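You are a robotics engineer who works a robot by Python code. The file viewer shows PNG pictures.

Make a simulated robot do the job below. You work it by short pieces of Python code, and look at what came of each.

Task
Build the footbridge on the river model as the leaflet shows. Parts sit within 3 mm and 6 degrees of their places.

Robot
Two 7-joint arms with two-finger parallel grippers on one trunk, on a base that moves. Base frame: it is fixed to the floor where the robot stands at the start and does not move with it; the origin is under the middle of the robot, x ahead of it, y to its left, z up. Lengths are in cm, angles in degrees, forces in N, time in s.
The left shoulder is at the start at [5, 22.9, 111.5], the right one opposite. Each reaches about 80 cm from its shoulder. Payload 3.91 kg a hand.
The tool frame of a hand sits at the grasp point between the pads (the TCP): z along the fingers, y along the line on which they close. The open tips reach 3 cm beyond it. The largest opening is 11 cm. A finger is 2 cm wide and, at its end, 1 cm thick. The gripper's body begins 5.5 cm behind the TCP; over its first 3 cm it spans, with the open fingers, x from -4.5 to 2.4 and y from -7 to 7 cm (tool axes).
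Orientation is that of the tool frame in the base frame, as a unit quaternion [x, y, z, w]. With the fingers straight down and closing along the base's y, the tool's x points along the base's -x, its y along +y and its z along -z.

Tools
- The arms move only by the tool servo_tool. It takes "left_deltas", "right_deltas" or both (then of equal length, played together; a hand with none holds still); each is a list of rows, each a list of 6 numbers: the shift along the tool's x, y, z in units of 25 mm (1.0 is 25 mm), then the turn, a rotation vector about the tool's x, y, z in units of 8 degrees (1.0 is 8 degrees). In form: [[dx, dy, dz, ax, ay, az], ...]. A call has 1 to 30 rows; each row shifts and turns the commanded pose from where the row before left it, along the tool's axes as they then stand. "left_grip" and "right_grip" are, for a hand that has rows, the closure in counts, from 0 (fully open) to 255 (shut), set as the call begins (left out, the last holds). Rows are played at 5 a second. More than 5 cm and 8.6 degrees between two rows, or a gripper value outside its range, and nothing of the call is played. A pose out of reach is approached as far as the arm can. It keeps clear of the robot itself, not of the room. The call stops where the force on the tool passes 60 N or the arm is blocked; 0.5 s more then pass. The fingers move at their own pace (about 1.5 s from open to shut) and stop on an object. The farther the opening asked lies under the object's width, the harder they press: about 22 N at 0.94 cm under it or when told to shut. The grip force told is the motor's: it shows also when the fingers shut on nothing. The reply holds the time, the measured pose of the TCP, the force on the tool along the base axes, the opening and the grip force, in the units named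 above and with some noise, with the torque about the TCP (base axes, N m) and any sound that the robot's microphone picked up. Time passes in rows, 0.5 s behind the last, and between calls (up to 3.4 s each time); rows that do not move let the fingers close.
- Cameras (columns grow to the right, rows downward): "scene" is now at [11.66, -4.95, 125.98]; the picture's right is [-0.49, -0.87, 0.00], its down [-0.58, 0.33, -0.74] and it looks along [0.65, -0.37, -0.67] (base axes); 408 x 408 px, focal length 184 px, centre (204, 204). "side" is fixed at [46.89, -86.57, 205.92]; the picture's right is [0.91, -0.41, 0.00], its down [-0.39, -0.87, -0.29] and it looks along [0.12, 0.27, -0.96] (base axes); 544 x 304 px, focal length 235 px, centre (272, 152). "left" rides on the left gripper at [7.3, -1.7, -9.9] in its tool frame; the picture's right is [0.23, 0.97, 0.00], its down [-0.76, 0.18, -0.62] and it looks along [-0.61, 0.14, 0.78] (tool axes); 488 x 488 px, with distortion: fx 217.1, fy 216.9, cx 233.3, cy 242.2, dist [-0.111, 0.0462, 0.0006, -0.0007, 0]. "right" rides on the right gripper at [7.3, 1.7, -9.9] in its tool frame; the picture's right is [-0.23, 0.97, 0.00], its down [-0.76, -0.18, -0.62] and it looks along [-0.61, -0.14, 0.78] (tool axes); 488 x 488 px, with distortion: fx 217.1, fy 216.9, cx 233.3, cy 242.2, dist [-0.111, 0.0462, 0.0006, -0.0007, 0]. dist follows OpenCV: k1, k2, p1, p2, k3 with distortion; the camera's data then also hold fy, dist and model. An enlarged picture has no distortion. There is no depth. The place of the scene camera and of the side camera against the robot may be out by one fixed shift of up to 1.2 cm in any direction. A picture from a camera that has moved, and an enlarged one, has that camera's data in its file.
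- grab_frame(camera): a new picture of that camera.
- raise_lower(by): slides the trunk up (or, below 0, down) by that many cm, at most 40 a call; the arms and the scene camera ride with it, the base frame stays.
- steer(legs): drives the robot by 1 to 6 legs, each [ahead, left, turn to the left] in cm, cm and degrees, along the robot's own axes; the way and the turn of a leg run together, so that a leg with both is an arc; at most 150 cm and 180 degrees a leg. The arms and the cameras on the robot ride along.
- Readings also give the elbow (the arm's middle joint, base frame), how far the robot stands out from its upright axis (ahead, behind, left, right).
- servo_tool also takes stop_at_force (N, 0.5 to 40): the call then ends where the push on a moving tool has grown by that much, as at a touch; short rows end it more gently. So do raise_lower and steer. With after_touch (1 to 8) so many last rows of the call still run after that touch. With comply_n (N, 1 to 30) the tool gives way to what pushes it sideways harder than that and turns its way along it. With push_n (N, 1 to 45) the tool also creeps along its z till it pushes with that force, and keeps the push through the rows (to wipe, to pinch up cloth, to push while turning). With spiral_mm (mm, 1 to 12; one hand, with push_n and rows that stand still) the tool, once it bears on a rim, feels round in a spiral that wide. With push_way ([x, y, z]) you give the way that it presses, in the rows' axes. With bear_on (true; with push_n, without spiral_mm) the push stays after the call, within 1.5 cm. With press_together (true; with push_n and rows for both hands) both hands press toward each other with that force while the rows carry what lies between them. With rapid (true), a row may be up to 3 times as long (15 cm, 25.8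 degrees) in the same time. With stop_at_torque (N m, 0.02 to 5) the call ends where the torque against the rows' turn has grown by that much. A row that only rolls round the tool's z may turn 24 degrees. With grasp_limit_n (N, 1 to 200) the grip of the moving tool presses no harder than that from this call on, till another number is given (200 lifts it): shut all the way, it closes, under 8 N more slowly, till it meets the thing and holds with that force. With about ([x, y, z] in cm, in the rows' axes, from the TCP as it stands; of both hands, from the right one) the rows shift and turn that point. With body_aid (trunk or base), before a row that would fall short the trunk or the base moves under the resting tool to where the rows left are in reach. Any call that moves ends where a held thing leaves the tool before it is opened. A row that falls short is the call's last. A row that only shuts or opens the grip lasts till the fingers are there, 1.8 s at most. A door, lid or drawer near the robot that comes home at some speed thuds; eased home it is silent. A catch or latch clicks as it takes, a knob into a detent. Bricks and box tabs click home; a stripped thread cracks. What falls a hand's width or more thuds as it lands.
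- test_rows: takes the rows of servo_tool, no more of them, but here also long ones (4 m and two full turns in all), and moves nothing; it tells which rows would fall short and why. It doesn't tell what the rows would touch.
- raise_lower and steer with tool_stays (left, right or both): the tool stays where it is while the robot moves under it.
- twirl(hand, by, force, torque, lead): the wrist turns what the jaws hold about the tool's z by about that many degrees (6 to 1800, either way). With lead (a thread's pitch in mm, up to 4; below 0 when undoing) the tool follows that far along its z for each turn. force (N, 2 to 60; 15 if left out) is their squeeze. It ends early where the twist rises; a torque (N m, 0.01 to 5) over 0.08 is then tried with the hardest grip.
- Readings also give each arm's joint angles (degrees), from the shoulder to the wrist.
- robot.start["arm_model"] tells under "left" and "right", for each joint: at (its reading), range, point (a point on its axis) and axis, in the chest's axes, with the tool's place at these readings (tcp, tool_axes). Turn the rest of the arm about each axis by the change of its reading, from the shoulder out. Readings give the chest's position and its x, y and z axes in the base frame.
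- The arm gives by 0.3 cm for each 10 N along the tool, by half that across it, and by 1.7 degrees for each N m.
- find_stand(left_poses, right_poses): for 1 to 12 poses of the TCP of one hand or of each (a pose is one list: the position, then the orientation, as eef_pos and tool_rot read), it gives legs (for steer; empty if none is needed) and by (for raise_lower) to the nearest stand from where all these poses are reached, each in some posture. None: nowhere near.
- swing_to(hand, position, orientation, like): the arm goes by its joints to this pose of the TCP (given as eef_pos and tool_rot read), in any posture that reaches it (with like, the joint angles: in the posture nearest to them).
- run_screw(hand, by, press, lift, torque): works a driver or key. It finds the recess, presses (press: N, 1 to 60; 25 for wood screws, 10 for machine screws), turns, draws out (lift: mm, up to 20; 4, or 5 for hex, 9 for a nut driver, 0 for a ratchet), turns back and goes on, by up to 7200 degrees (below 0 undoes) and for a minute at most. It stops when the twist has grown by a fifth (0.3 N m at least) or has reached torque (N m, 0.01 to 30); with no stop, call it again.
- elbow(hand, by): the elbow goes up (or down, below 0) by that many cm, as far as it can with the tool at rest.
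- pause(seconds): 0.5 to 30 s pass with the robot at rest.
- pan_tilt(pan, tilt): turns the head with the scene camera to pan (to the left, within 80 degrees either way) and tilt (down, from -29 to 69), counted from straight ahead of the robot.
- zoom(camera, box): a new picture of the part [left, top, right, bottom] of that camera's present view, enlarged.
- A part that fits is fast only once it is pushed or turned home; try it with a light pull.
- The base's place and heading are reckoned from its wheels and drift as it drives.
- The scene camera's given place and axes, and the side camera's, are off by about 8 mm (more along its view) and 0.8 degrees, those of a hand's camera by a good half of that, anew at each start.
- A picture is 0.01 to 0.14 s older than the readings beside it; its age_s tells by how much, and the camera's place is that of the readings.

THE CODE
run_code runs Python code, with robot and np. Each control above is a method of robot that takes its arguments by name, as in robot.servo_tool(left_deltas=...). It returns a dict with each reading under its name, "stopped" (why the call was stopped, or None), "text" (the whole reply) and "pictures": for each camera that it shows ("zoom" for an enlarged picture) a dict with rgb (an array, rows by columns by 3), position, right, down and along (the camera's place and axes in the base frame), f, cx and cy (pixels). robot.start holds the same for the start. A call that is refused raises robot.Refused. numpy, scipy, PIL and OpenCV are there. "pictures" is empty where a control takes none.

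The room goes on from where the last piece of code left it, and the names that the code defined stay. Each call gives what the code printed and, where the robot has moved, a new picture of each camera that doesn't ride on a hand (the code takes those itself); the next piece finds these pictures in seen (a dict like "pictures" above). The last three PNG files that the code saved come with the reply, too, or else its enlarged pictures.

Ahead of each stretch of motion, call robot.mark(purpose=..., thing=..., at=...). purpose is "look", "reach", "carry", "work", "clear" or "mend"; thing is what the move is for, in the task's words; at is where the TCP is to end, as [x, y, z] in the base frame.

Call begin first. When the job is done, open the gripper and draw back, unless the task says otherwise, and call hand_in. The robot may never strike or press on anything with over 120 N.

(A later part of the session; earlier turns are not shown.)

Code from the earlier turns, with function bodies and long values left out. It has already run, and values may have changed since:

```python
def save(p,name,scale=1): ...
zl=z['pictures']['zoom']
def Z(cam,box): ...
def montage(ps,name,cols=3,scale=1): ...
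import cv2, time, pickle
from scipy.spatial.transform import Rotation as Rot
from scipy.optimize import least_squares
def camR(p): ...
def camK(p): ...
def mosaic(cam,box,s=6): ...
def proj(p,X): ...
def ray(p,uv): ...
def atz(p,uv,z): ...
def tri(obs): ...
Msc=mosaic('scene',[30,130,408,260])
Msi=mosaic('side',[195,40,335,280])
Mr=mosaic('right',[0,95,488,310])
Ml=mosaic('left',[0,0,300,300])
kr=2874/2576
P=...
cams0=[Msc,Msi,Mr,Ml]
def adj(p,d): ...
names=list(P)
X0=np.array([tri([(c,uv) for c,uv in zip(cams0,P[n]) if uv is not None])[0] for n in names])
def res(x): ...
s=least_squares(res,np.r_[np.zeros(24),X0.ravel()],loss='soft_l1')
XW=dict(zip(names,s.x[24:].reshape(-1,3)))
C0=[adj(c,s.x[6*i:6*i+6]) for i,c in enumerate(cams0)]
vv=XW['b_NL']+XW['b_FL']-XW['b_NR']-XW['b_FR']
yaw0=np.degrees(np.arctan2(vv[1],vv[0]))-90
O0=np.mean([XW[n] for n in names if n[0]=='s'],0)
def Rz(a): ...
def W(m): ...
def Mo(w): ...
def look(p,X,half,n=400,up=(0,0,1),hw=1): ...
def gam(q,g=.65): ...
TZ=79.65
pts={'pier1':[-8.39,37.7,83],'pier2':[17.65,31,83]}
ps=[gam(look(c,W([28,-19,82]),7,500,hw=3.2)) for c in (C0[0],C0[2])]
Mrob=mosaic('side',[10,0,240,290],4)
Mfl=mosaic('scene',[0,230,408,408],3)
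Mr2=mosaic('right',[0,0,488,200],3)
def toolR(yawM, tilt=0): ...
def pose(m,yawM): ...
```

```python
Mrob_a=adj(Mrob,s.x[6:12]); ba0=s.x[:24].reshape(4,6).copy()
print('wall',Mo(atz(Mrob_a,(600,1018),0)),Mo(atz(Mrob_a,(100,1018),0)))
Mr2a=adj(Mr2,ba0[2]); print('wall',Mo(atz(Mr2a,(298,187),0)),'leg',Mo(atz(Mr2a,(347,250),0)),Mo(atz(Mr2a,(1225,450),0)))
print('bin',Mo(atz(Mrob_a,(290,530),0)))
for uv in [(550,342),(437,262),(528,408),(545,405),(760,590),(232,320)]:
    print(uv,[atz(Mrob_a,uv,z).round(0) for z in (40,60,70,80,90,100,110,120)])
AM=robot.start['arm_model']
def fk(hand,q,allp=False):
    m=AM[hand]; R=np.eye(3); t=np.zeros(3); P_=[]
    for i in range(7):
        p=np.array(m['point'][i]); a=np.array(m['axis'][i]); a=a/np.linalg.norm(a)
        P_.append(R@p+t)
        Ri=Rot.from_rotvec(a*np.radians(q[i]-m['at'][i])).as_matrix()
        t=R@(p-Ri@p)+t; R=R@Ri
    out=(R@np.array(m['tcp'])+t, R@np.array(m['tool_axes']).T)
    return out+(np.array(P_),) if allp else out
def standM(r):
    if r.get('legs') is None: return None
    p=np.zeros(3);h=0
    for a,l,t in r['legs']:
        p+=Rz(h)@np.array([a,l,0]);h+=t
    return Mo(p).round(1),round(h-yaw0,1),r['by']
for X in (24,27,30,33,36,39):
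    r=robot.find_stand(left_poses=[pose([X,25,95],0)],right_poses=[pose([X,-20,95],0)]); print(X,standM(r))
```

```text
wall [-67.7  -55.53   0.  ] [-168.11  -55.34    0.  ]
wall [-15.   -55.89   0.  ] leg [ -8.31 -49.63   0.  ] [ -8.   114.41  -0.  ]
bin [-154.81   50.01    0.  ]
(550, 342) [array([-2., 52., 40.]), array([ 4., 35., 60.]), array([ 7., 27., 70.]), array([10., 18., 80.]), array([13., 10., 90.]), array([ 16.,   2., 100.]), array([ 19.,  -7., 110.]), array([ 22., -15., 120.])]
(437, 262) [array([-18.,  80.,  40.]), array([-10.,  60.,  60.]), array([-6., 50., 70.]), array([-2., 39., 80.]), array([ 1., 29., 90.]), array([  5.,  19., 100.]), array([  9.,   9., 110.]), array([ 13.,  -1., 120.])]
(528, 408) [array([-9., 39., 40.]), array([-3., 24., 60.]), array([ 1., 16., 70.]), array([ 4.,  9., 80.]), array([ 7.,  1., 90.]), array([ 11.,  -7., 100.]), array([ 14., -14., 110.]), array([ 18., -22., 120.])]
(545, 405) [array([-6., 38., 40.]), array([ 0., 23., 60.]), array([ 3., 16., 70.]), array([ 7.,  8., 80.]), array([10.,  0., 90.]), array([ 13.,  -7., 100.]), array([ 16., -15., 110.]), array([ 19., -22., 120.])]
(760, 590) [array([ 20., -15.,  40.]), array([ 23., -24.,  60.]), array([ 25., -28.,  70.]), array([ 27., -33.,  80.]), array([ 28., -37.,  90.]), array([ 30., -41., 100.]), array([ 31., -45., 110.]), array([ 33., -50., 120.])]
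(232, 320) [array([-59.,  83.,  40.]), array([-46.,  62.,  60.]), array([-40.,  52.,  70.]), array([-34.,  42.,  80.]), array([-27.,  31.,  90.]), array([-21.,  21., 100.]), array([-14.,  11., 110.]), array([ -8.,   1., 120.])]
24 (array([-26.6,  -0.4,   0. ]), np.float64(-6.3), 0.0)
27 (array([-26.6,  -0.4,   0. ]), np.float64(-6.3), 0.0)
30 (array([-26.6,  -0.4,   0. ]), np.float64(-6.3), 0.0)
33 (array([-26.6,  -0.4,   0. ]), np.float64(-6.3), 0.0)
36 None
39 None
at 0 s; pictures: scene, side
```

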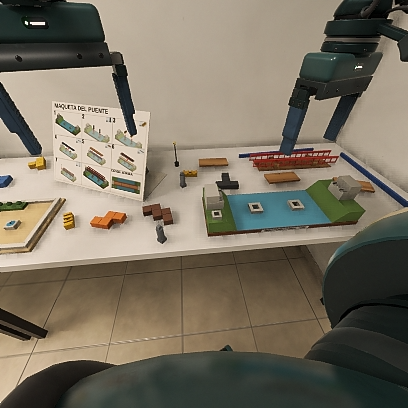

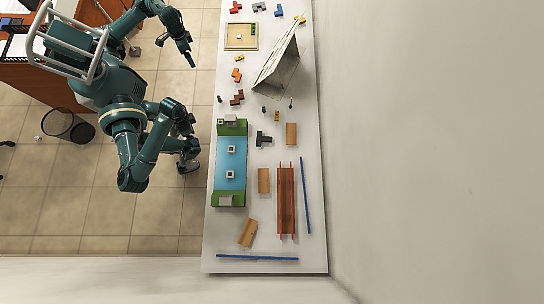

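```python
from scipy.spatial import ConvexHull
from scipy.ndimage import map_coordinates, gaussian_filter1d
def box(x0,x1,y0,y1,z0,z1): return np.array([[x,y,z] for x in (x0,x1) for y in (y0,y1) for z in (z0,z1)],float)
def cbox(x0,x1,y0,y1,z0,z1,c):
    x0,x1=sorted((x0,x1));y0,y1=sorted((y0,y1))
    return np.r_[box(x0,x1,y0,y1,z0,z1-c),[[x,y,z1] for x in (x0+c,x1-c) for y in (y0+c,y1-c)]]
def cyl(x,y,r,z0,z1,n=32):
    a=np.arange(n)*2*np.pi/n; return np.array([[x+r*np.cos(t),y+r*np.sin(t),z] for z in (z0,z1) for t in a])
def topo(V):
    h=ConvexHull(V); E=[]
    for i,sx in enumerate(h.simplices):
        for k,j in enumerate(h.neighbors[i]):
            if j>i:
                c=h.equations[i,:3]@h.equations[j,:3]
                if c<.9995: e=np.delete(sx,k); E.append((e[0],e[1],i,j,c))
    eq=h.equations; _,ix=np.unique(eq.round(4),axis=0,return_index=True)
    return E,eq,eq[ix]
def occl(C,X,planes):
    o=np.zeros(len(X),bool); D=X-C
    for eq in planes:
        a=eq[:,:3]@C+eq[:,3]+.012; b=D@eq[:,:3].T
        t=-a/np.where(np.abs(b)<1e-12,1e-12,b)
        t0=np.where(b<0,t,0).max(1).clip(0); t1=np.where(b>=0,t,1).min(1).clip(None,1)
        o|=t0<t1
    return o
def samples(p,solids,occ=(),step=7):
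    C=p['position']; I=[];off=0;planes=[];R=camR(p)
    for V in solids:
        E,eq,pl=topo(V); planes.append(pl); fr=(eq[:,:3]@C+eq[:,3])>0; uv=proj(p,V); dz=(V-C)@R[2]
        for a,b,i,j,c in E:
            if (fr[i]!=fr[j] or (fr[i] and c<.9)) and max(dz[a],dz[b])>2:
                L=np.linalg.norm(uv[a]-uv[b]) if min(dz[a],dz[b])>2 else 3000
                n=int(min(max(L/step,1),120))
                if L>2.: I+=[(a+off,b+off,(k+.5)/n) for k in range(n)]
        off+=len(V)
    planes+=[topo(V)[2] for V in occ]
    I=np.array(I).reshape(-1,3); V=np.vstack(solids); a,b,t=I[:,0].astype(int),I[:,1].astype(int),I[:,2:3]
    X=V[a]*(1-t)+V[b]*t; uv=proj(p,X); h,w=p['rgb'].shape[:2]
    k=(uv[:,0]>8)&(uv[:,0]<w-8)&(uv[:,1]>8)&(uv[:,1]<h-8)&((X-C)@R[2]>2)
    k[k]=~occl(C,X[k],planes)
    a,b,t,X,uv=a[k],b[k],t[k],X[k],uv[k]
    d=V[b]-V[a]; tg=proj(p,X+1e-3*d/np.linalg.norm(d,axis=1)[:,None])-uv; tg/=np.linalg.norm(tg,axis=1)[:,None]
    return a,b,t,uv,tg
def search(p,uv,tg,r,thr=3.):
    nm=tg[:,::-1]*[1,-1]; ds=np.arange(-r-2,r+2.01,.5); ts=np.array([-2,-1,0,1,2.])
    G=uv[:,None,None,:]+ds[None,:,None,None]*nm[:,None,None,:]+ts[None,None,:,None]*tg[:,None,None,:]-.5
    v=np.stack([map_coordinates(p['rgb'][...,c],[G[...,1],G[...,0]],order=1,output=np.float32) for c in range(3)],-1).mean(2)
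    blk=(v.sum(-1)<3).any(1)
    g=np.linalg.norm(gaussian_filter1d(v,1.6,axis=1,order=1,mode='nearest'),axis=-1)*2
    pk=np.zeros_like(g,bool); pk[:,3:-3]=(g[:,3:-3]>=g[:,2:-4])&(g[:,3:-3]>g[:,4:-2])
    sc=np.where(pk&(g>thr),np.sqrt(g)*np.exp(-ds**2/(2*(r*.7)**2)),0); i=sc.argmax(1).clip(1,len(ds)-2); n=np.arange(len(g))
    den=g[n,i-1]-2*g[n,i]+g[n,i+1]; o=.5*(g[n,i-1]-g[n,i+1])/np.where(np.abs(den)<1e-6,-1,den)
    return uv+nm*(ds[i]+.5*o.clip(-1,1))[:,None],nm,(sc.max(1)>0)&~blk
def efit(fn,x0,sig,rs=(8,5,3,2),step=7,verbose=True,thr=3.):
    # fn(x) -> list of (picture, solids, occluders)
    x=np.array(x0,float); x0=x.copy(); sig=np.broadcast_to(np.array(sig,float),x.shape)
    for r in rs:
        obs=[]
        for p,so,oc in fn(x):
            a,b,t,uv,tg=samples(p,so,oc,step)
            if len(a)==0: obs.append(None); continue
            m,nm,ok=search(p,uv,tg,r,thr); obs.append((a[ok],b[ok],t[ok],m[ok],nm[ok],len(ok)))
        def rr(x,split=False):
            out=[]
            for (p,so,oc),o in zip(fn(x),obs):
                if o is None: out.append(np.zeros(0)); continue
                a,b,t,m,nm,_=o; V=np.vstack(so); out.append(((proj(p,V[a]*(1-t)+V[b]*t)-m)*nm).sum(1))
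            return out if split else np.concatenate(out+[(x-x0)/sig])
        so_=least_squares(rr,x,loss='cauchy' if r<6 else 'soft_l1',f_scale=max(.6,r/4),x_scale='jac',max_nfev=15); x=so_.x
    efit.H=so_.jac.T@so_.jac
    if verbose: print(' fit',[(len(o),ob[5] if ob else 0,round(float(np.median(np.abs(o))),2) if len(o) else None) for o,ob in zip(rr(x,True),obs)])
    return x
def over(q,solids,occ=(),col=(255,0,255),step=5):
    q=dict(q); im=q['rgb'].copy()
    for u in samples(q,solids,occ,step)[3]: cv2.circle(im,(int((u[0]-.5)*8),int((u[1]-.5)*8)),5,col,-1,cv2.LINE_AA,3)
    q['rgb']=im; return q
def xcam(p,R,t):
    q=dict(p); A=camR(p)@R.T; q.update(position=R@p['position']+t,right=A[0],down=A[1],along=A[2]); return q
def toM(p): return xcam(p,Rz(yaw0).T,-Rz(yaw0).T@O0)
def sock(x,y,o,i,z0,z1): return [box(x-o,x+o,y-o,y-i,z0,z1),box(x-o,x+o,y+i,y+o,z0,z1),box(x-o,x-i,y-o,y+o,z0,z1),box(x+i,x+o,y-o,y+o,z0,z1)]
D0=dict(zw=81.45,zb=85.66,bx=8.3,by=23.85,bt=18.6,bb=15.1,ax=3.,ay=23.83,aw=20.13,af=18.55,zs=88.2,za=90.99,zr=88.8,r1=1.1,r2=2.3,sy=7.01,so=2.,si=1.08,sz=82.6,lx=-6.,ly=21.27,lo=1.3,li=.73,lz=86.92)
def river(D):
    g=type('o',(),D); S=[]
    for s_ in (1,-1):
        S.append(np.array([[x,s_*y,z] for x in (-g.bx,g.bx) for y,z in ((g.bb,g.zw),(g.by,g.zw),(g.by,g.zb),(g.bt,g.zb))]))
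        S+=[box(-g.ax,g.ax,s_*g.af,s_*g.ay,g.zb,g.zs),box(-g.ax,g.ax,s_*g.aw,s_*g.ay,g.zs,g.za)]
        S+=[cbox(a,b,s_*g.af,s_*(g.aw+.13),g.zs,g.zr,.12) for a,b in ((-g.ax,-g.r2),(-g.r1,g.r1),(g.r2,g.ax))]
        S+=sock(0,s_*g.sy,g.so,g.si,g.zw,g.sz)
    return S+sock(g.lx,g.ly,g.lo,g.li,g.zb,g.lz)
CM=[toM(c) for c in C0]; ks=list(D0)
def fn(x):
    S=river(dict(zip(ks,x[24:]))); return [(adj(c,x[6*i:6*i+6]),S,[]) for i,c in enumerate(CM)]
t0=time.time()
x=efit(fn,np.r_[np.zeros(24),list(D0.values())],np.r_[np.ones(24)*.3,[.001 if k in('by','za') else .3 for k in ks]],rs=(5,3,2))
D=dict(zip(ks,x[24:])); print({k:round(float(v),3) for k,v in D.items()},x[:24].reshape(4,6),time.time()-t0)
CM=[adj(c,x[6*i:6*i+6]) for i,c in enumerate(CM)]; RIV=river(D)
montage([over(look(c,X,4.5),RIV) for X in ([0,-19,89],[0,7,82],[-3,20,88]) for c in CM],'a.png',4)
```

```text
fit [(1069, 1124, 0.21), (713, 735, 0.18), (1881, 1995, 0.24), (1185, 1260, 0.21)]
{'zw': 81.408, 'zb': 85.763, 'bx': 8.306, 'by': 23.85, 'bt': 18.565, 'bb': 15.079, 'ax': 3.003, 'ay': 23.863, 'aw': 20.124, 'af': 18.659, 'zs': 88.312, 'za': 90.99, 'zr': 89.005, 'r1': 1.152, 'r2': 2.256, 'sy': 7.022, 'so': 2.008, 'si': 1.04, 'sz': 82.67, 'lx': -6.004, 'ly': 21.26, 'lo': 1.302, 'li': 0.74, 'lz': 86.968} [[ 0.19  0.26 -0.2  -0.21 -0.05 -0.18]
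 [ 0.65  0.38  0.01 -0.17  0.3   0.05]
 [-0.09 -0.01 -0.03 -0.01 -0.12  0.01]
 [ 0.01  0.13 -0.27 -0.26 -0.11 -0.07]] 1.3962695598602295
at 0 s; pictures: a.png
```

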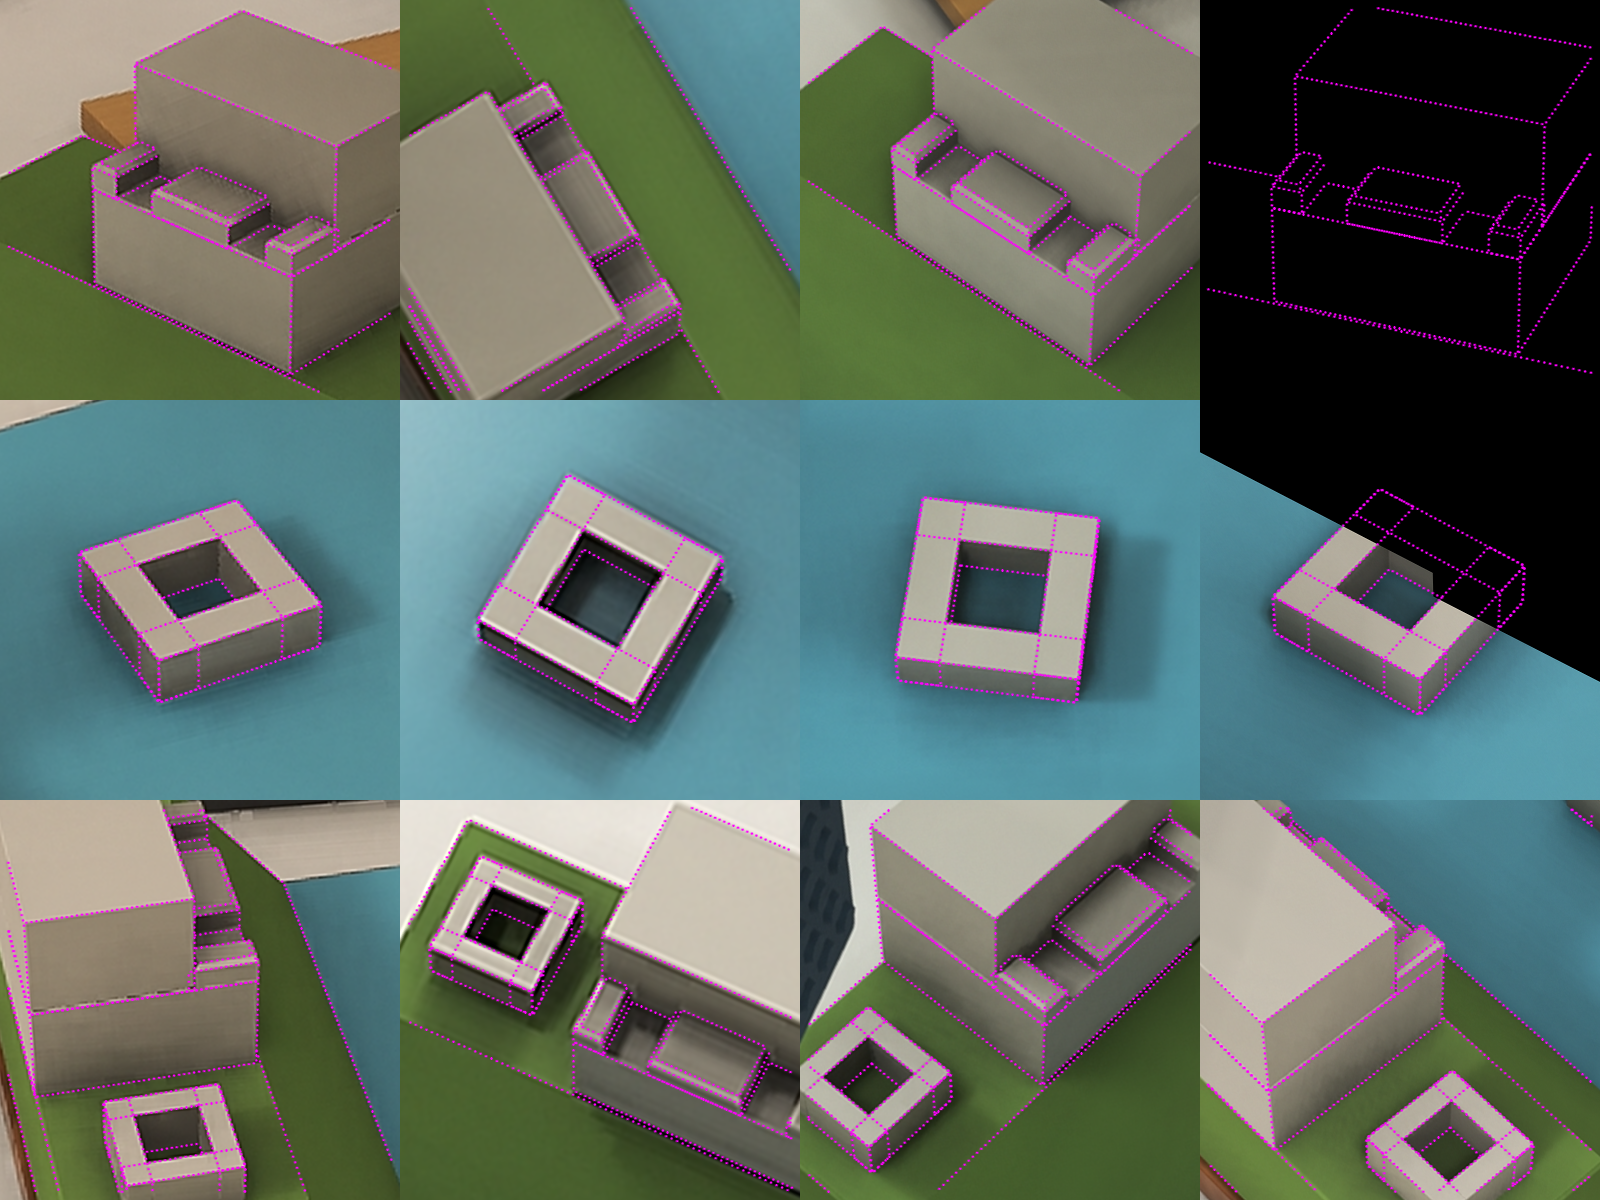

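```python
def put(S,x,y,z,yaw,rx=0,ry=0):
    R=Rot.from_rotvec(np.radians([rx,ry,0])).as_matrix()@Rz(yaw); return [V@R.T+[x,y,z] for V in S]
G=dict(pf=1.,pfh=1.2,pr=1.,pc=5.5,pt=.5,ph=6.7, cl=3.,cw=1.2,ch=1.5,cr=2.2,ci=.55,c0=.62, bl=20.,bw=.5,bh=1.7, dl=6.68,dw=3.,dz0=.7,dz1=1.7,hx=2.3,hr=.33, lf=.68,lfh=2.1,lr=.22,lp=10.6,TZ=79.7)
def o_(G): return type('o',(),G)
def pier(G): g=o_(G); return [box(-g.pf,g.pf,-g.pf,g.pf,0,g.pfh),cyl(0,0,g.pr,g.pfh,g.pc),cbox(-g.pt,g.pt,-g.pt,g.pt,g.pc,g.ph,.12)]
def cap(G):
    g=o_(G); return [box(-g.cl,g.cl,-g.cw,-g.ci,0,g.ch),box(-g.cl,g.cl,g.ci,g.cw,0,g.ch),box(-g.cl,-g.ci,-g.cw,g.cw,0,g.ch),box(g.ci,g.cl,-g.cw,g.cw,0,g.ch)]+[cbox(s_*a,s_*b,-g.cw,g.cw,g.ch,g.cr,.12) for s_ in (1,-1) for a,b in ((g.c0,1.15),(2.255,g.cl))]
def beam(G): g=o_(G); return [box(-g.bw,g.bw,-g.bl,g.bl,0,g.bh)]
def plate(G): g=o_(G); return [box(-g.dw,g.dw,-g.dl,g.dl,g.dz0,g.dz1)]+[cyl(s_*g.hx,0,g.hr,g.dz1-.1,g.dz1+.001,12) for s_ in (1,-1)]
def lamp(G): g=o_(G); return [box(-g.lf,g.lf,-g.lf,g.lf,0,g.lfh),cyl(0,0,g.lr,g.lfh,g.lp,16)]
def ang(a,b): return np.degrees(np.arctan2(b[1]-a[1],b[0]-a[0]))
y1=ang(atz(CM[0],(763,665),TZ),atz(CM[0],(795,685),TZ)); y2=ang(atz(CM[0],(917,348),TZ),atz(CM[0],(940,338),TZ)); y3=ang(atz(CM[1],(245,131),TZ),atz(CM[1],(297,110),TZ))
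print(y1,y2,y3)
PP=dict(pier1=[-8.39,37.7,y1%90],pier2=[17.65,31,y2%90],cap1=[1.98,68.05,y3],cap2=[25.25,27.7,87],beam1=[39.57,-17.01,4.08],beam2=[15.14,-47.66,87.75],plateA=[33.23,16.63,-1.4],plateB=[17.85,-10.08,2.6],plateC=[10.17,-36.2,-21.8],lamp=[33.2,33.5,50])
FN=dict(pier=pier,cap1=cap,cap2=cap,beam=beam,plat=plate,lamp=lamp); gk=list(G); pk=list(PP)
def loose(PP,G): return sum([put(FN[k[:4]](G),v[0],v[1],G['TZ'],v[2]) for k,v in PP.items()],[])
def fn(x):
    G_=dict(zip(gk,x[24:])); P_=dict(zip(pk,x[24+len(gk):].reshape(-1,3))); S=RIV+loose(P_,G_)
    return [(adj(c,x[6*i:6*i+6]),S,[]) for i,c in enumerate(CM)]
def fn0(x): return fn(np.r_[x,list(G.values()),np.ravel(list(PP.values()))])
xc=efit(fn0,np.zeros(24),.5,rs=(8,5))
x=efit(fn,np.r_[xc,list(G.values()),np.ravel(list(PP.values()))],np.r_[np.ones(24)*.5,np.ones(len(gk))*.3,[.5,.5,5]*len(pk)],rs=(6,4,3,2,2),step=5)
G=dict(zip(gk,x[24:])); PP=dict(zip(pk,x[24+len(gk):].reshape(-1,3))); CM=[adj(c,x[6*i:6*i+6]) for i,c in enumerate(CM)]
print({k:round(float(v),3) for k,v in G.items()},PP,x[:24].reshape(4,6)); TZ=G['TZ']
S=loose(PP,G)
montage([over(gam(look(CM[i],[*PP[n][:2],z],h)),S) for n,z,h,i in [('pier1',83,4,0),('pier1',83,3,3),('pier2',83,4,0),('cap2',81,4,0),('cap1',81,4,0),('cap1',81,4,3),('lamp',85.5,7,0),('lamp',82,4,1),('plateA',81,8,0),('plateB',81,8,0),('plateC',81,8,2),('beam2',81,8,0)]],'a.png',4)
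```

```text
-129.57226168217682 -58.88081211949669 25.886366781123904
 fit [(2403, 2482, 0.74), (1816, 1835, 0.53), (3037, 3911, 0.65), (1909, 2379, 0.52)]
 fit [(3251, 3459, 0.19), (2511, 2565, 0.19), (4017, 5287, 0.21), (2570, 3337, 0.2)]
{'pf': 0.996, 'pfh': 1.356, 'pr': 1.002, 'pc': 5.572, 'pt': 0.504, 'ph': 6.681, 'cl': 3.009, 'cw': 1.202, 'ch': 1.367, 'cr': 2.001, 'ci': 0.555, 'c0': 0.594, 'bl': 20.044, 'bw': 0.495, 'bh': 1.685, 'dl': 6.628, 'dw': 3.008, 'dz0': 0.645, 'dz1': 1.535, 'hx': 2.307, 'hr': 0.35, 'lf': 0.707, 'lfh': 2.34, 'lr': 0.243, 'lp': 10.6, 'TZ': 79.825} {'pier1': array([-8.44, 37.63, 49.88]), 'pier2': array([17.63, 30.86, 30.99]), 'cap1': array([ 1.81, 67.75, 24.06]), 'cap2': array([25.18, 27.69, 84.45]), 'beam1': array([ 39.63, -17.02,   4.26]), 'beam2': array([ 15.16, -47.88,  87.84]), 'plateA': array([33.21, 16.55, -1.29]), 'plateB': array([ 17.86, -10.15,   2.88]), 'plateC': array([ 10.21, -36.21, -21.78]), 'lamp': array([33.22, 33.39, 49.88])} [[-0.01 -0.03  0.04  0.04  0.01  0.01]
 [ 0.08  0.36  0.18 -0.17  0.02  0.04]
 [-0.    0.    0.   -0.    0.   -0.  ]
 [ 0.   -0.    0.01  0.    0.01  0.01]]
at 0 s; pictures: a.png
```

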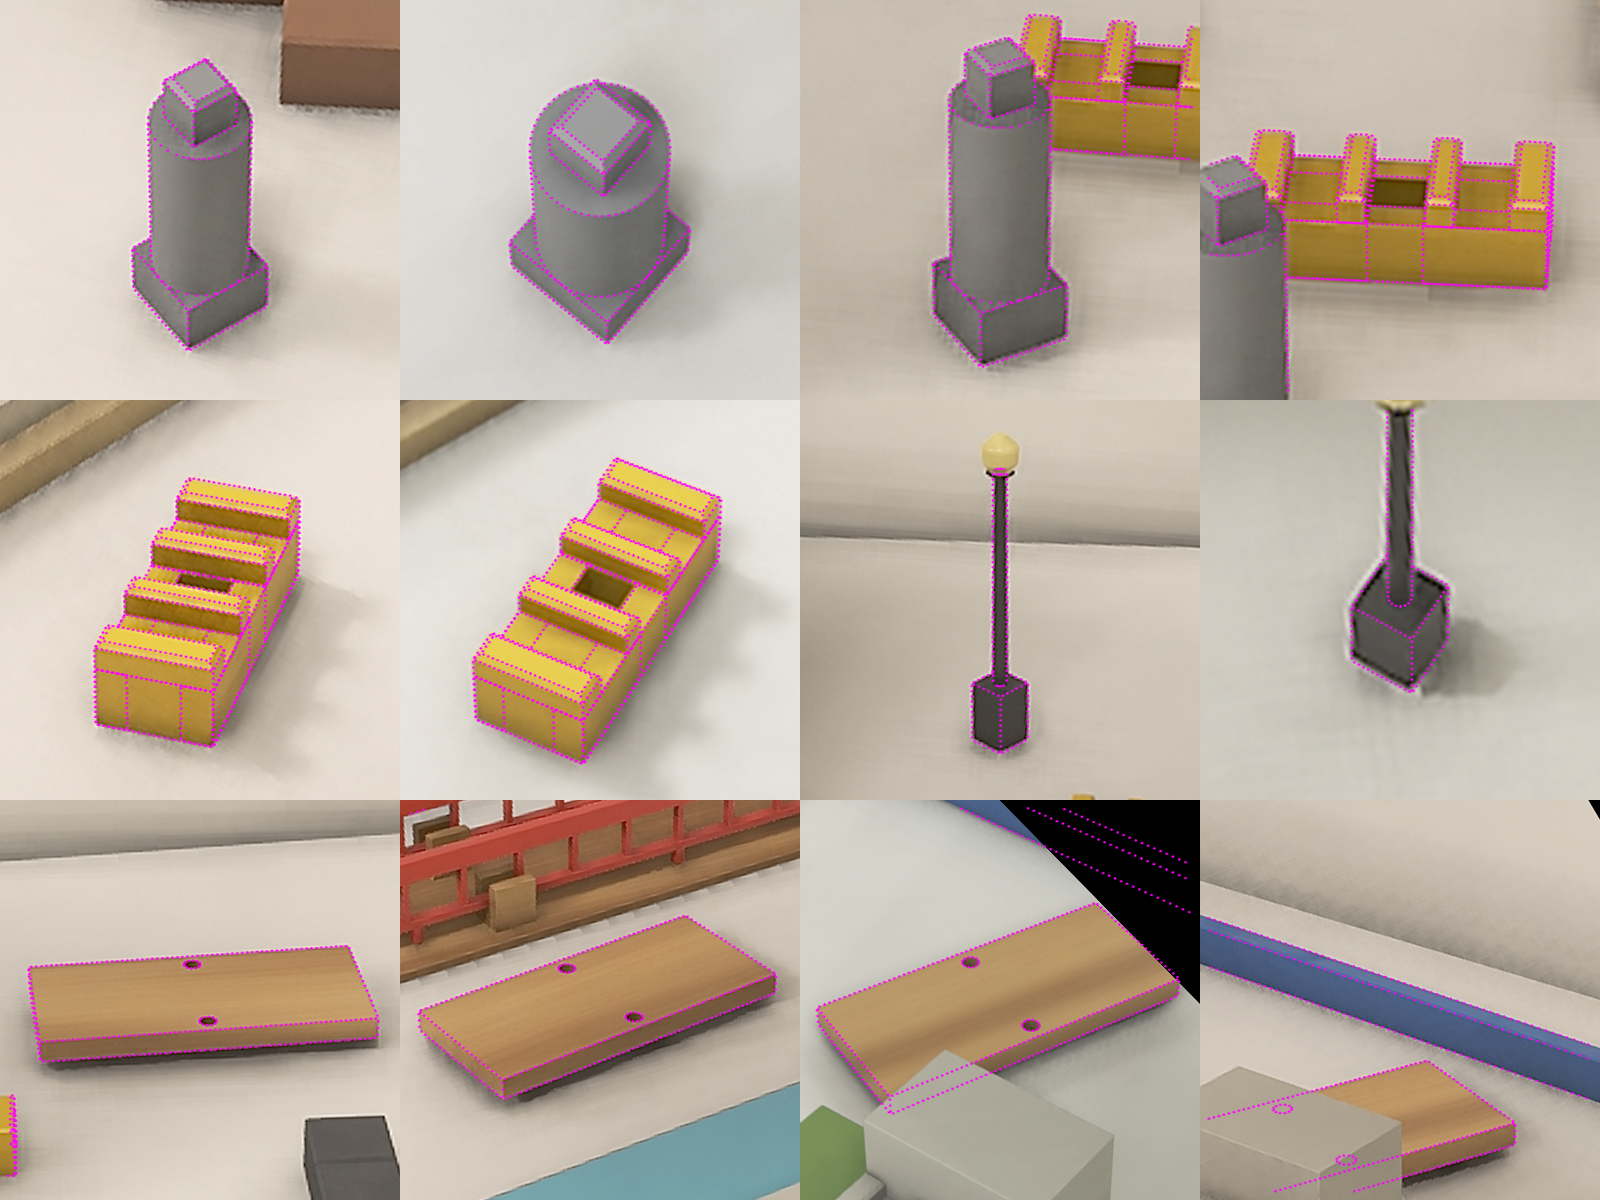

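```python
from scipy.interpolate import PchipInterpolator
ST=dict(robot.start); LOG=[]
def Rq(q): return Rot.from_quat(q).as_matrix()
def meas(h): return np.array(ST[h+'_eef_pos'],float),Rq(ST[h+'_tool_rot'])
CMD={h:meas(h) for h in ('left','right')}
def yawof(R): A=Rz(yaw0).T@R; return np.degrees(np.arctan2(-A[0,1],A[1,1]))
def show(h):
    p,R=meas(h); e=Rot.from_matrix(R@CMD[h][1].T).as_rotvec(degrees=True)
    print(f"t={ST['t']} {h} M={Mo(p)} yaw={yawof(R):.2f} err={(p-CMD[h][0])@Rz(yaw0)} {e@Rz(yaw0)} F={np.array(ST[h+'_ft_force'])@Rz(yaw0)} T={np.array(ST[h+'_wrist_torque'])@Rz(yaw0)} gap={ST[h+'_finger_gap']} gf={ST[h+'_gripper_force']} q={ST[h+'_joint angles']} elbow={Mo(ST[h+'_elbow']).round(0)} chest={ST['chest position'][2]} stop={ST['stopped']}")
KNOWN=set(robot.start)
def upd(r):
    ST.update(r); LOG.append({k:v for k,v in r.items() if k!='pictures'})
    ex={k:v for k,v in r.items() if k not in KNOWN}
    if ex: print('  extra:',ex)
def path(h,wps,v=3.2,w=7.,blend=4.,nmin=2,start=None):
    # wps: [(pos W, R)], corners rounded, speed eased in and out
    p0,R0=start or CMD[h]; Ps=[p0]+[np.array(p,float) for p,_ in wps]; Rs=[R0]+[R for _,R in wps]
    dr=[Rot.from_matrix(Rs[i+1]@Rs[i].T).as_rotvec() for i in range(len(wps))]
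    L=np.array([max(np.linalg.norm(Ps[i+1]-Ps[i])/v,np.degrees(np.linalg.norm(dr[i]))/w,1e-3) for i in range(len(wps))]); c=np.r_[0,np.cumsum(L)]
    b=[0]+[min(blend/v,L[i]*.5,L[i+1]*.5) for i in range(len(wps)-1)]+[0]
    def ramp(x,b): return np.where(x<-b,0,np.where(x>b,x,(x+b)**2/(4*max(b,1e-9))))
    n=max(nmin,int(np.ceil(c[-1])))
    while True:
        k=np.arange(n)+.5; sp=np.minimum(1,np.minimum(k/2.,(n-k)/2.6))
        if sp.sum()>=c[-1]: break
        n+=1
    ss=np.cumsum(sp)/sp.sum()*c[-1]; out=[]
    for s_ in ss:
        p=p0.copy();R=R0
        for i in range(len(wps)):
            f=float(ramp(s_-c[i],b[i])-ramp(s_-c[i+1],b[i+1]))/L[i]; p=p+f*(Ps[i+1]-Ps[i]); R=Rot.from_rotvec(dr[i]*f).as_matrix()@R
        out.append((p,R))
    return out
def rows_of(h,poses,start=None):
    p,R=start or CMD[h]; rows=[]
    for p1,R1 in poses:
        rows.append([float(a) for a in np.r_[R.T@(p1-p)/2.5,Rot.from_matrix(R.T@R1).as_rotvec(degrees=True)/8]]); p,R=p1,R1
    return rows
def cnt(gap): return int(round(np.clip(255*(1-gap/11.),0,255)))
def wp(m,yaw,tilt=0): return (W(m),toolR(yaw,tilt))
def test(h,wps,**k):
    r=rows_of(h,path(h,wps,**k)); n=len(r)
    if n>30: ps=path(h,wps,**k); r=rows_of(h,[ps[i] for i in np.linspace(0,n-1,30).round().astype(int)])
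    t=robot.test_rows(**{h+'_deltas':r})['text']; print(n,'rows:',t); return t
def go(h,wps,gap=None,v=3.2,w=7.,blend=4.,nmin=2,hold=0,**kw):
    ps=path(h,wps,v,w,blend,nmin) if wps else []; rows=rows_of(h,ps)+[[0.]*6]*hold
    assert len(rows)<=30,len(rows)
    a={h+'_deltas':rows}
    if gap is not None: a[h+'_grip']=cnt(gap)
    r=robot.servo_tool(**a,**kw); upd(r)
    if ps: CMD[h]=ps[-1]
    show(h)
    if r['stopped']: CMD[h]=meas(h)
    return r
for h,m in (('left',Ml),('right',Mr)):
    p,R=meas(h); print(h,R.T@(m['position']-p),(camR(m)@R).round(3).tolist())
zlM=dict(CM[0]); zlM.update(f=zl['f'],cx=zl['cx'],cy=zl['cy'])
print('leaflet top right',tri([(zlM,(391,64)),(CM[1],(471,188))]),'bottom',atz(CM[0],(680,430),TZ),atz(CM[0],(147,298),TZ),'back',atz(CM[1],(507,365),TZ))
x,y,a=PP['pier1']
test('left',[wp([x,y,92],a),wp([x,y,TZ+5.3],a)])
```

```text
left [ 7.25 -1.71 -9.75] [[0.227, 0.974, -0.001], [-0.762, 0.177, -0.623], [-0.607, 0.142, 0.782]]
right [  7.38   1.66 -10.09] [[-0.226, 0.974, 0.0], [-0.762, -0.177, -0.623], [-0.607, -0.141, 0.782]]
leaflet top right (array([ 23.36,  39.44, 106.24]), [0.04, 0.04]) bottom [ 9.78 45.6  79.83] [27.83 84.72 79.83] back [27.09 37.78 79.83]
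13 rows: every row is in reach
at 0 s; pictures: scene, side
```

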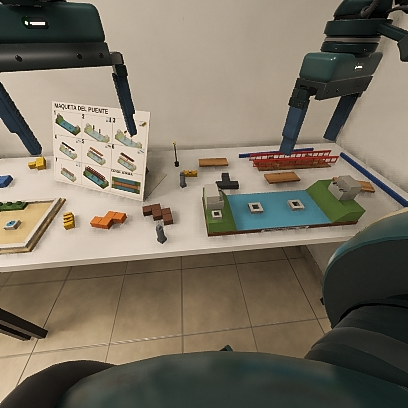

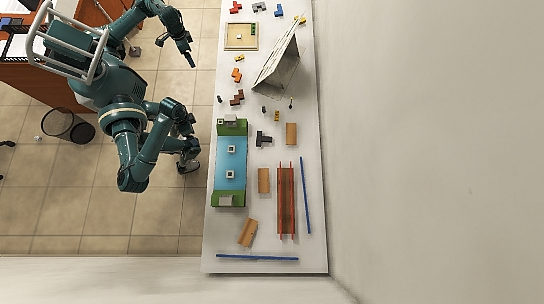

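```python
OBS=[]; STAND=0
OBS.append(dict(h='left',stand=0,tool=meas('left'),rep=Ml,cam=CM[3])); OBS.append(dict(h='right',stand=0,tool=meas('right'),rep=Mr,cam=CM[2]))
x,y,a=PP['pier1']
robot.mark(purpose='reach',thing='first pier',at=list(W([x,y,TZ+5.3])))
r=go('left',[wp([x,y,91.5],a)],gap=5)
print(r['text'],r['pictures'].keys())
m1=mosaic('left',[0,0,488,330],3); save(m1,'a.png')
p,R=meas('left'); print(R.T@(m1['position']-p),(camR(m1)@R).round(4).tolist())
```

```text
extra: {"left joints allow a turn about the tool's z of": [270.0, -70.0]}
t=2.6 left M=[-8.37 37.49 91.36] yaw=50.06 err=[ 0.06 -0.15 -0.14] [0.21 0.3  0.19] F=[-0.38 -0.38  0.5 ] T=[-0.01 -0.    0.01] gap=5.01 gf=0.0 q=[94.0, -6.3, -98.0, 65.5, 97.1, -84.5, 97.5] elbow=[-30.  58. 113.] chest=111.49 stop=None
t: 2.6
left_eef_pos: [46.96, -10.11, 91.36]
left_tool_rot: [-0.228, 0.974, 0.003, -0.001]
left_ft_force: [-0.5, -0.2, 0.5]
left_wrist_torque: [-0.01, 0.0, 0.01]
left_finger_gap: 5.01
left_gripper_force: 0.0
left_joint angles: [94.0, -6.3, -98.0, 65.5, 97.1, -84.5, 97.5]
left_elbow: [35.55, 17.59, 113.27]
right_eef_pos: [30.38, -37.28, 112.97]
right_tool_rot: [0.0, 1.0, -0.001, 0.0]
right_ft_force: [0.2, -0.1, 0.1]
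right_wrist_torque: [0.03, 0.0, -0.02]
right_finger_gap: 11.01
right_gripper_force: 0.1
right_joint angles: [-1.0, 105.8, 33.0, 116.3, -60.2, 109.6, -143.6]
right_elbow: [6.65, -52.18, 120.82]
left joints allow a turn about the tool's z of: [270.0, -70.0]
trunk travel left (down, up): [-33.5, 16.8]
robot x, y, heading: [0.14, -0.39, 0.2]
stands out: [51.8, 29.5, 29.5, 59.4]
chest position: [-0.0, -0.04, 111.49]
chest axes: [[1.0, 0.0, -0.0001], [0.0, 1.0, 0.0], [0.0001, 0.0, 1.0]]
head pan, tilt: [-29.6, 41.9] dict_keys([])
[ 7.22 -1.62 -9.83] [[0.2271, 0.9739, -0.003], [-0.7612, 0.1756, -0.6243], [-0.6074, 0.144, 0.7812]]
at 3 s; pictures: scene, side, a.png
```

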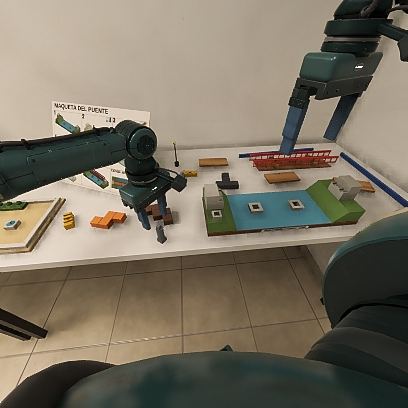

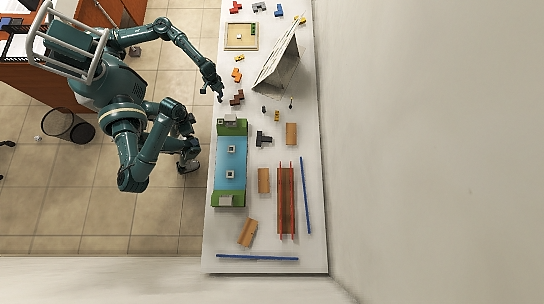

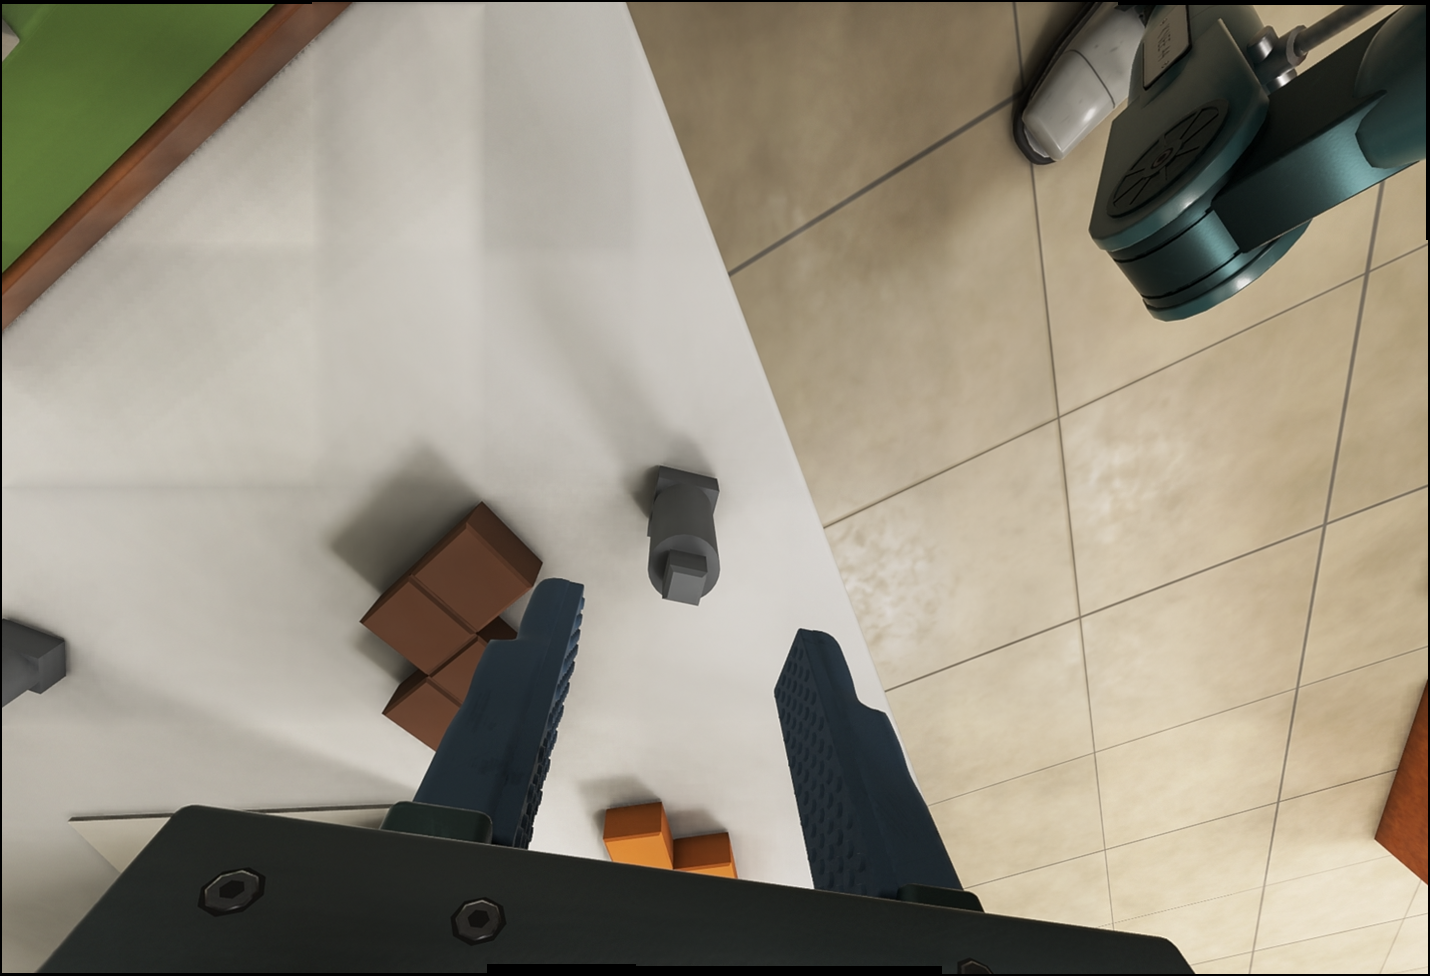

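```python
def fingers(gap): return [box(-1,1,s_*gap/2,s_*(gap/2+1),-5.5,3) for s_ in (1,-1)]
def nomR(h):
    s_=1 if h=='left' else -1
    return camR(dict(right=[.2267*s_,.974,0],down=[-.762,.177*s_,-.623],along=[-.607,.1413*s_,.782]))
MOUNT0={h:(np.array([7.3,-1.7 if h=='left' else 1.7,-9.9]),nomR(h)) for h in ('left','right')}
def camtool(m,h,MT=None):
    t,A=(MT or MOUNT0)[h]; R=camR(m).T@A; return m['position']-R@t,R
def intool(m,h,MT=None):
    t,A=(MT or MOUNT0)[h]; q=dict(m); q.update(position=t,right=A[0],down=A[1],along=A[2]); return q
for m,h,c in ((Ml,'left',OBS[0]['tool']),(m1,'left',CMD['left']),(Mr,'right',CMD['right'])):
    p,R=camtool(m,h); print(p-c[0],Rot.from_matrix(R@c[1].T).as_rotvec(degrees=True))
p,R=fk('left',ST['left_joint angles']); print('fk',p+ST['chest position']-CMD['left'][0],Rot.from_matrix(R@CMD['left'][1].T).as_rotvec(degrees=True))
S=RIV+loose(PP,G); c=toM(m1)
xx=efit(lambda x:[(adj(c,x),S,[])],np.zeros(6),[.5]*3+[.3]*3,rs=(20,12,6,3,2),step=4); print(xx)
c1=adj(c,xx)
m2=mosaic('left',[150,150,330,300],6)
sc=mosaic('scene',[110,170,200,250],6)
def like(m,c): q=dict(m); q.update({k:c[k] for k in ('position','right','down','along')}); return q
p,R=camtool(c1,'left'); print('tool in M',p)
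F=[V@R.T+p for V in fingers(5)]
montage([over(gam(intool(m2,'left')),fingers(5)),over(gam(look(like(sc,CM[0]),p-[0,0,3],9,900)),F+S)],'a.png',2)
save(over(c1,S),'b.png'); print(sc['position'],Msc['position'])
```

```text
[ 0.05  0.   -0.15] [0.06 0.01 0.  ]
[ 0.03 -0.02 -0.2 ] [0.49 0.23 0.21]
[-0.08 -0.04  0.19] [-0.    0.02  0.02]
fk [ 0.07 -0.02 -0.04] [0.49 0.1  0.18]
 fit [(327, 529, 0.37)]
[ 0.13  0.33 -0.12 -0.61  0.25 -0.35]
tool in M [-8.28 37.83 91.09]
[ 11.67  -4.95 125.96] [ 11.66  -4.95 125.98]
at 3 s; pictures: b.png
```

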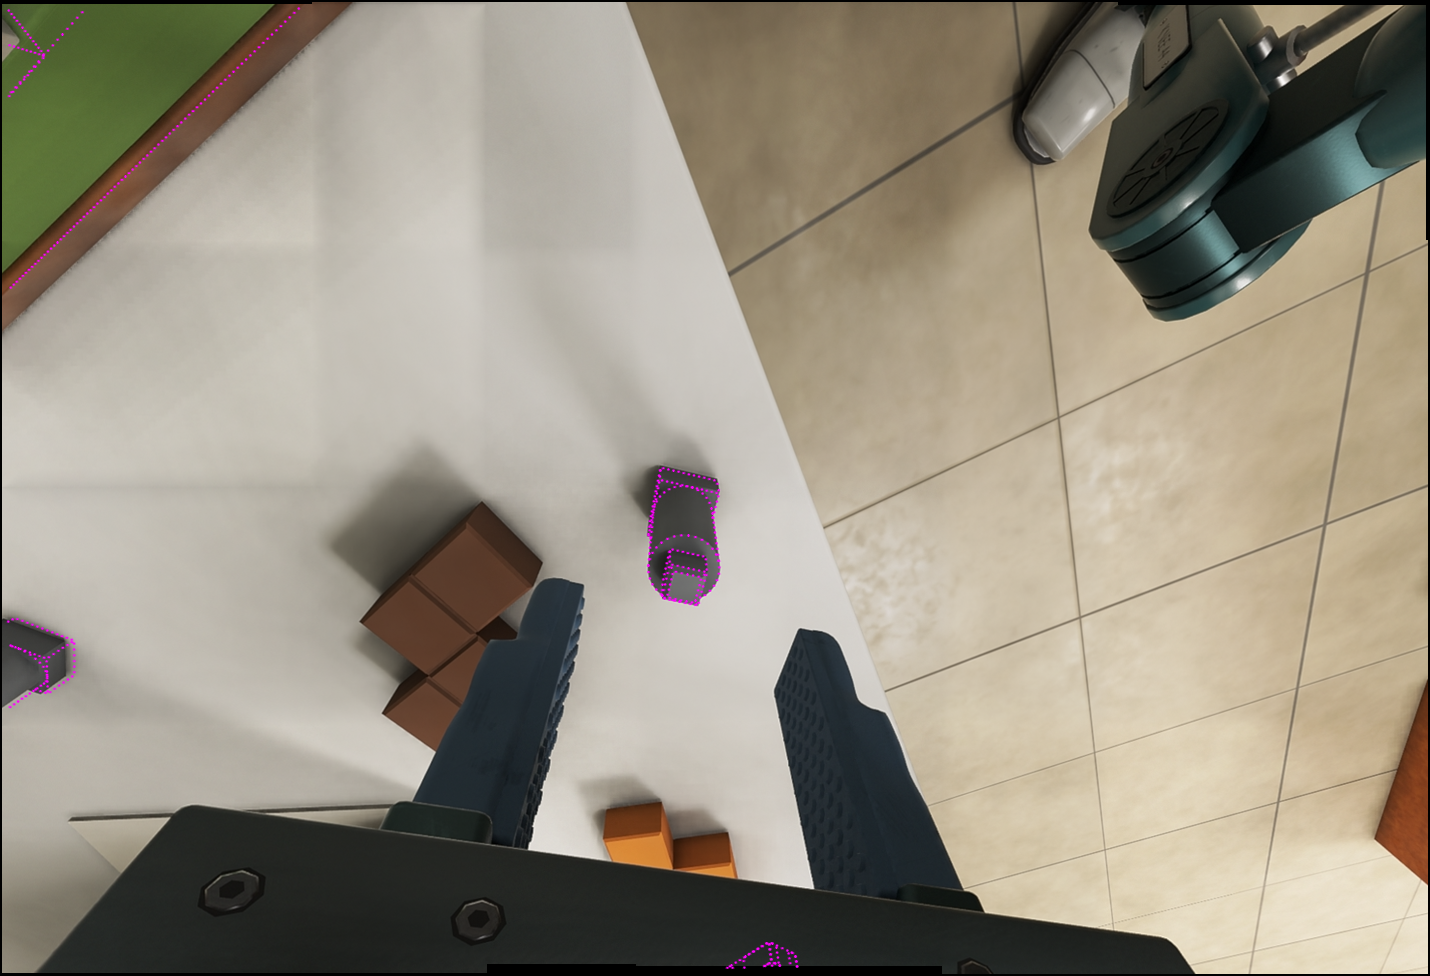

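```python
def poly(cells,c,g,hh): return [cbox(i*c+g,(i+1)*c-g,j*c+g,(j+1)*c-g,0,hh,.1) for i,j in cells]
CELLS=dict(brown=[(0,0),(1,0),(1,1),(2,1),(2,2)],orange=[(0,0),(0,1),(-1,1),(-1,2)],black=[(0,0),(0,1),(0,2),(1,1),(2,1)])
QQ={}
for n,(a,b) in dict(brown=((210,388),(271,380)),orange=((235,245),(263,252)),black=((362,629),(394,631))).items():
    A,B=atz(CM[1],a,81.75),atz(CM[1],b,81.75); QQ[n]=[A[0],A[1],ang(A,B)]; print(np.linalg.norm(A-B))
def blocks(x): return sum([put(poly(CELLS[n],*x[9:12]),x[3*i],x[3*i+1],TZ,x[3*i+2]) for i,n in enumerate(CELLS)],[])
xb=efit(lambda x:[(c,blocks(x),RIV) for c in CM],np.r_[np.ravel(list(QQ.values())),2.85,0,1.95],[.5,.5,5]*3+[.2,.001,.3],rs=(7,5,3,2)); print(xb); BLK=blocks(xb)
S=RIV+loose(PP,G)+BLK
def corr_from(ob):
    rep=toM(ob['rep']); return camR(rep)@(ob['cam']['position']-rep['position']), camR(ob['cam'])@camR(rep).T
def applycorr(c,cr):
    q=dict(c); A=cr[1]@camR(c); q.update(position=c['position']+camR(c).T@cr[0],right=A[0],down=A[1],along=A[2]); return q
cr=corr_from(OBS[0]); print(cr[0],Rot.from_matrix(cr[1]).as_rotvec(degrees=True))
c=applycorr(toM(m1),cr)
xx=efit(lambda x:[(adj(c,x),S,[])],np.zeros(6),[.5]*3+[.5]*3,rs=(25,20,12,8,6,3,2),step=4); print(xx)
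c1=adj(c,xx); OBS.append(dict(h='left',stand=0,tool=meas('left'),rep=m1,cam=c1)); cr=corr_from(OBS[-1]); print(cr[0],Rot.from_matrix(cr[1]).as_rotvec(degrees=True))
p,R=camtool(c1,'left'); print('tool in M',p)
F=[V@R.T+p for V in fingers(5)]
montage([over(gam(look(intool(m2,'left'),[0,0,1],4.5,700,up=(1,0,0))),fingers(5)),over(gam(look(like(sc,CM[0]),p-[0,0,3],9,700)),F+S)],'a.png',2)
save(over(c1,S),'b.png')
```

```text
6.028257612635545
2.9957599730461753
2.9897624964460365
 fit [(715, 738, 0.39), (465, 469, 0.45), (668, 1149, 0.46), (1217, 1370, 0.43)]
[ -2.27  34.38  10.56  -0.59  50.7  -16.66  13.21   9.23  -4.49   3.     0.04   2.13]
[ 0.22 -0.14  0.38] [-0.08 -0.06 -0.32]
 fit [(1145, 1724, 0.41)]
[ 0.31  0.05 -0.05 -0.03 -0.11 -0.15]
[-0.03 -0.03  0.53] [-0.06  0.12 -0.37]
tool in M [-8.23 37.87 90.85]
at 3 s; pictures: a.png, b.png
```

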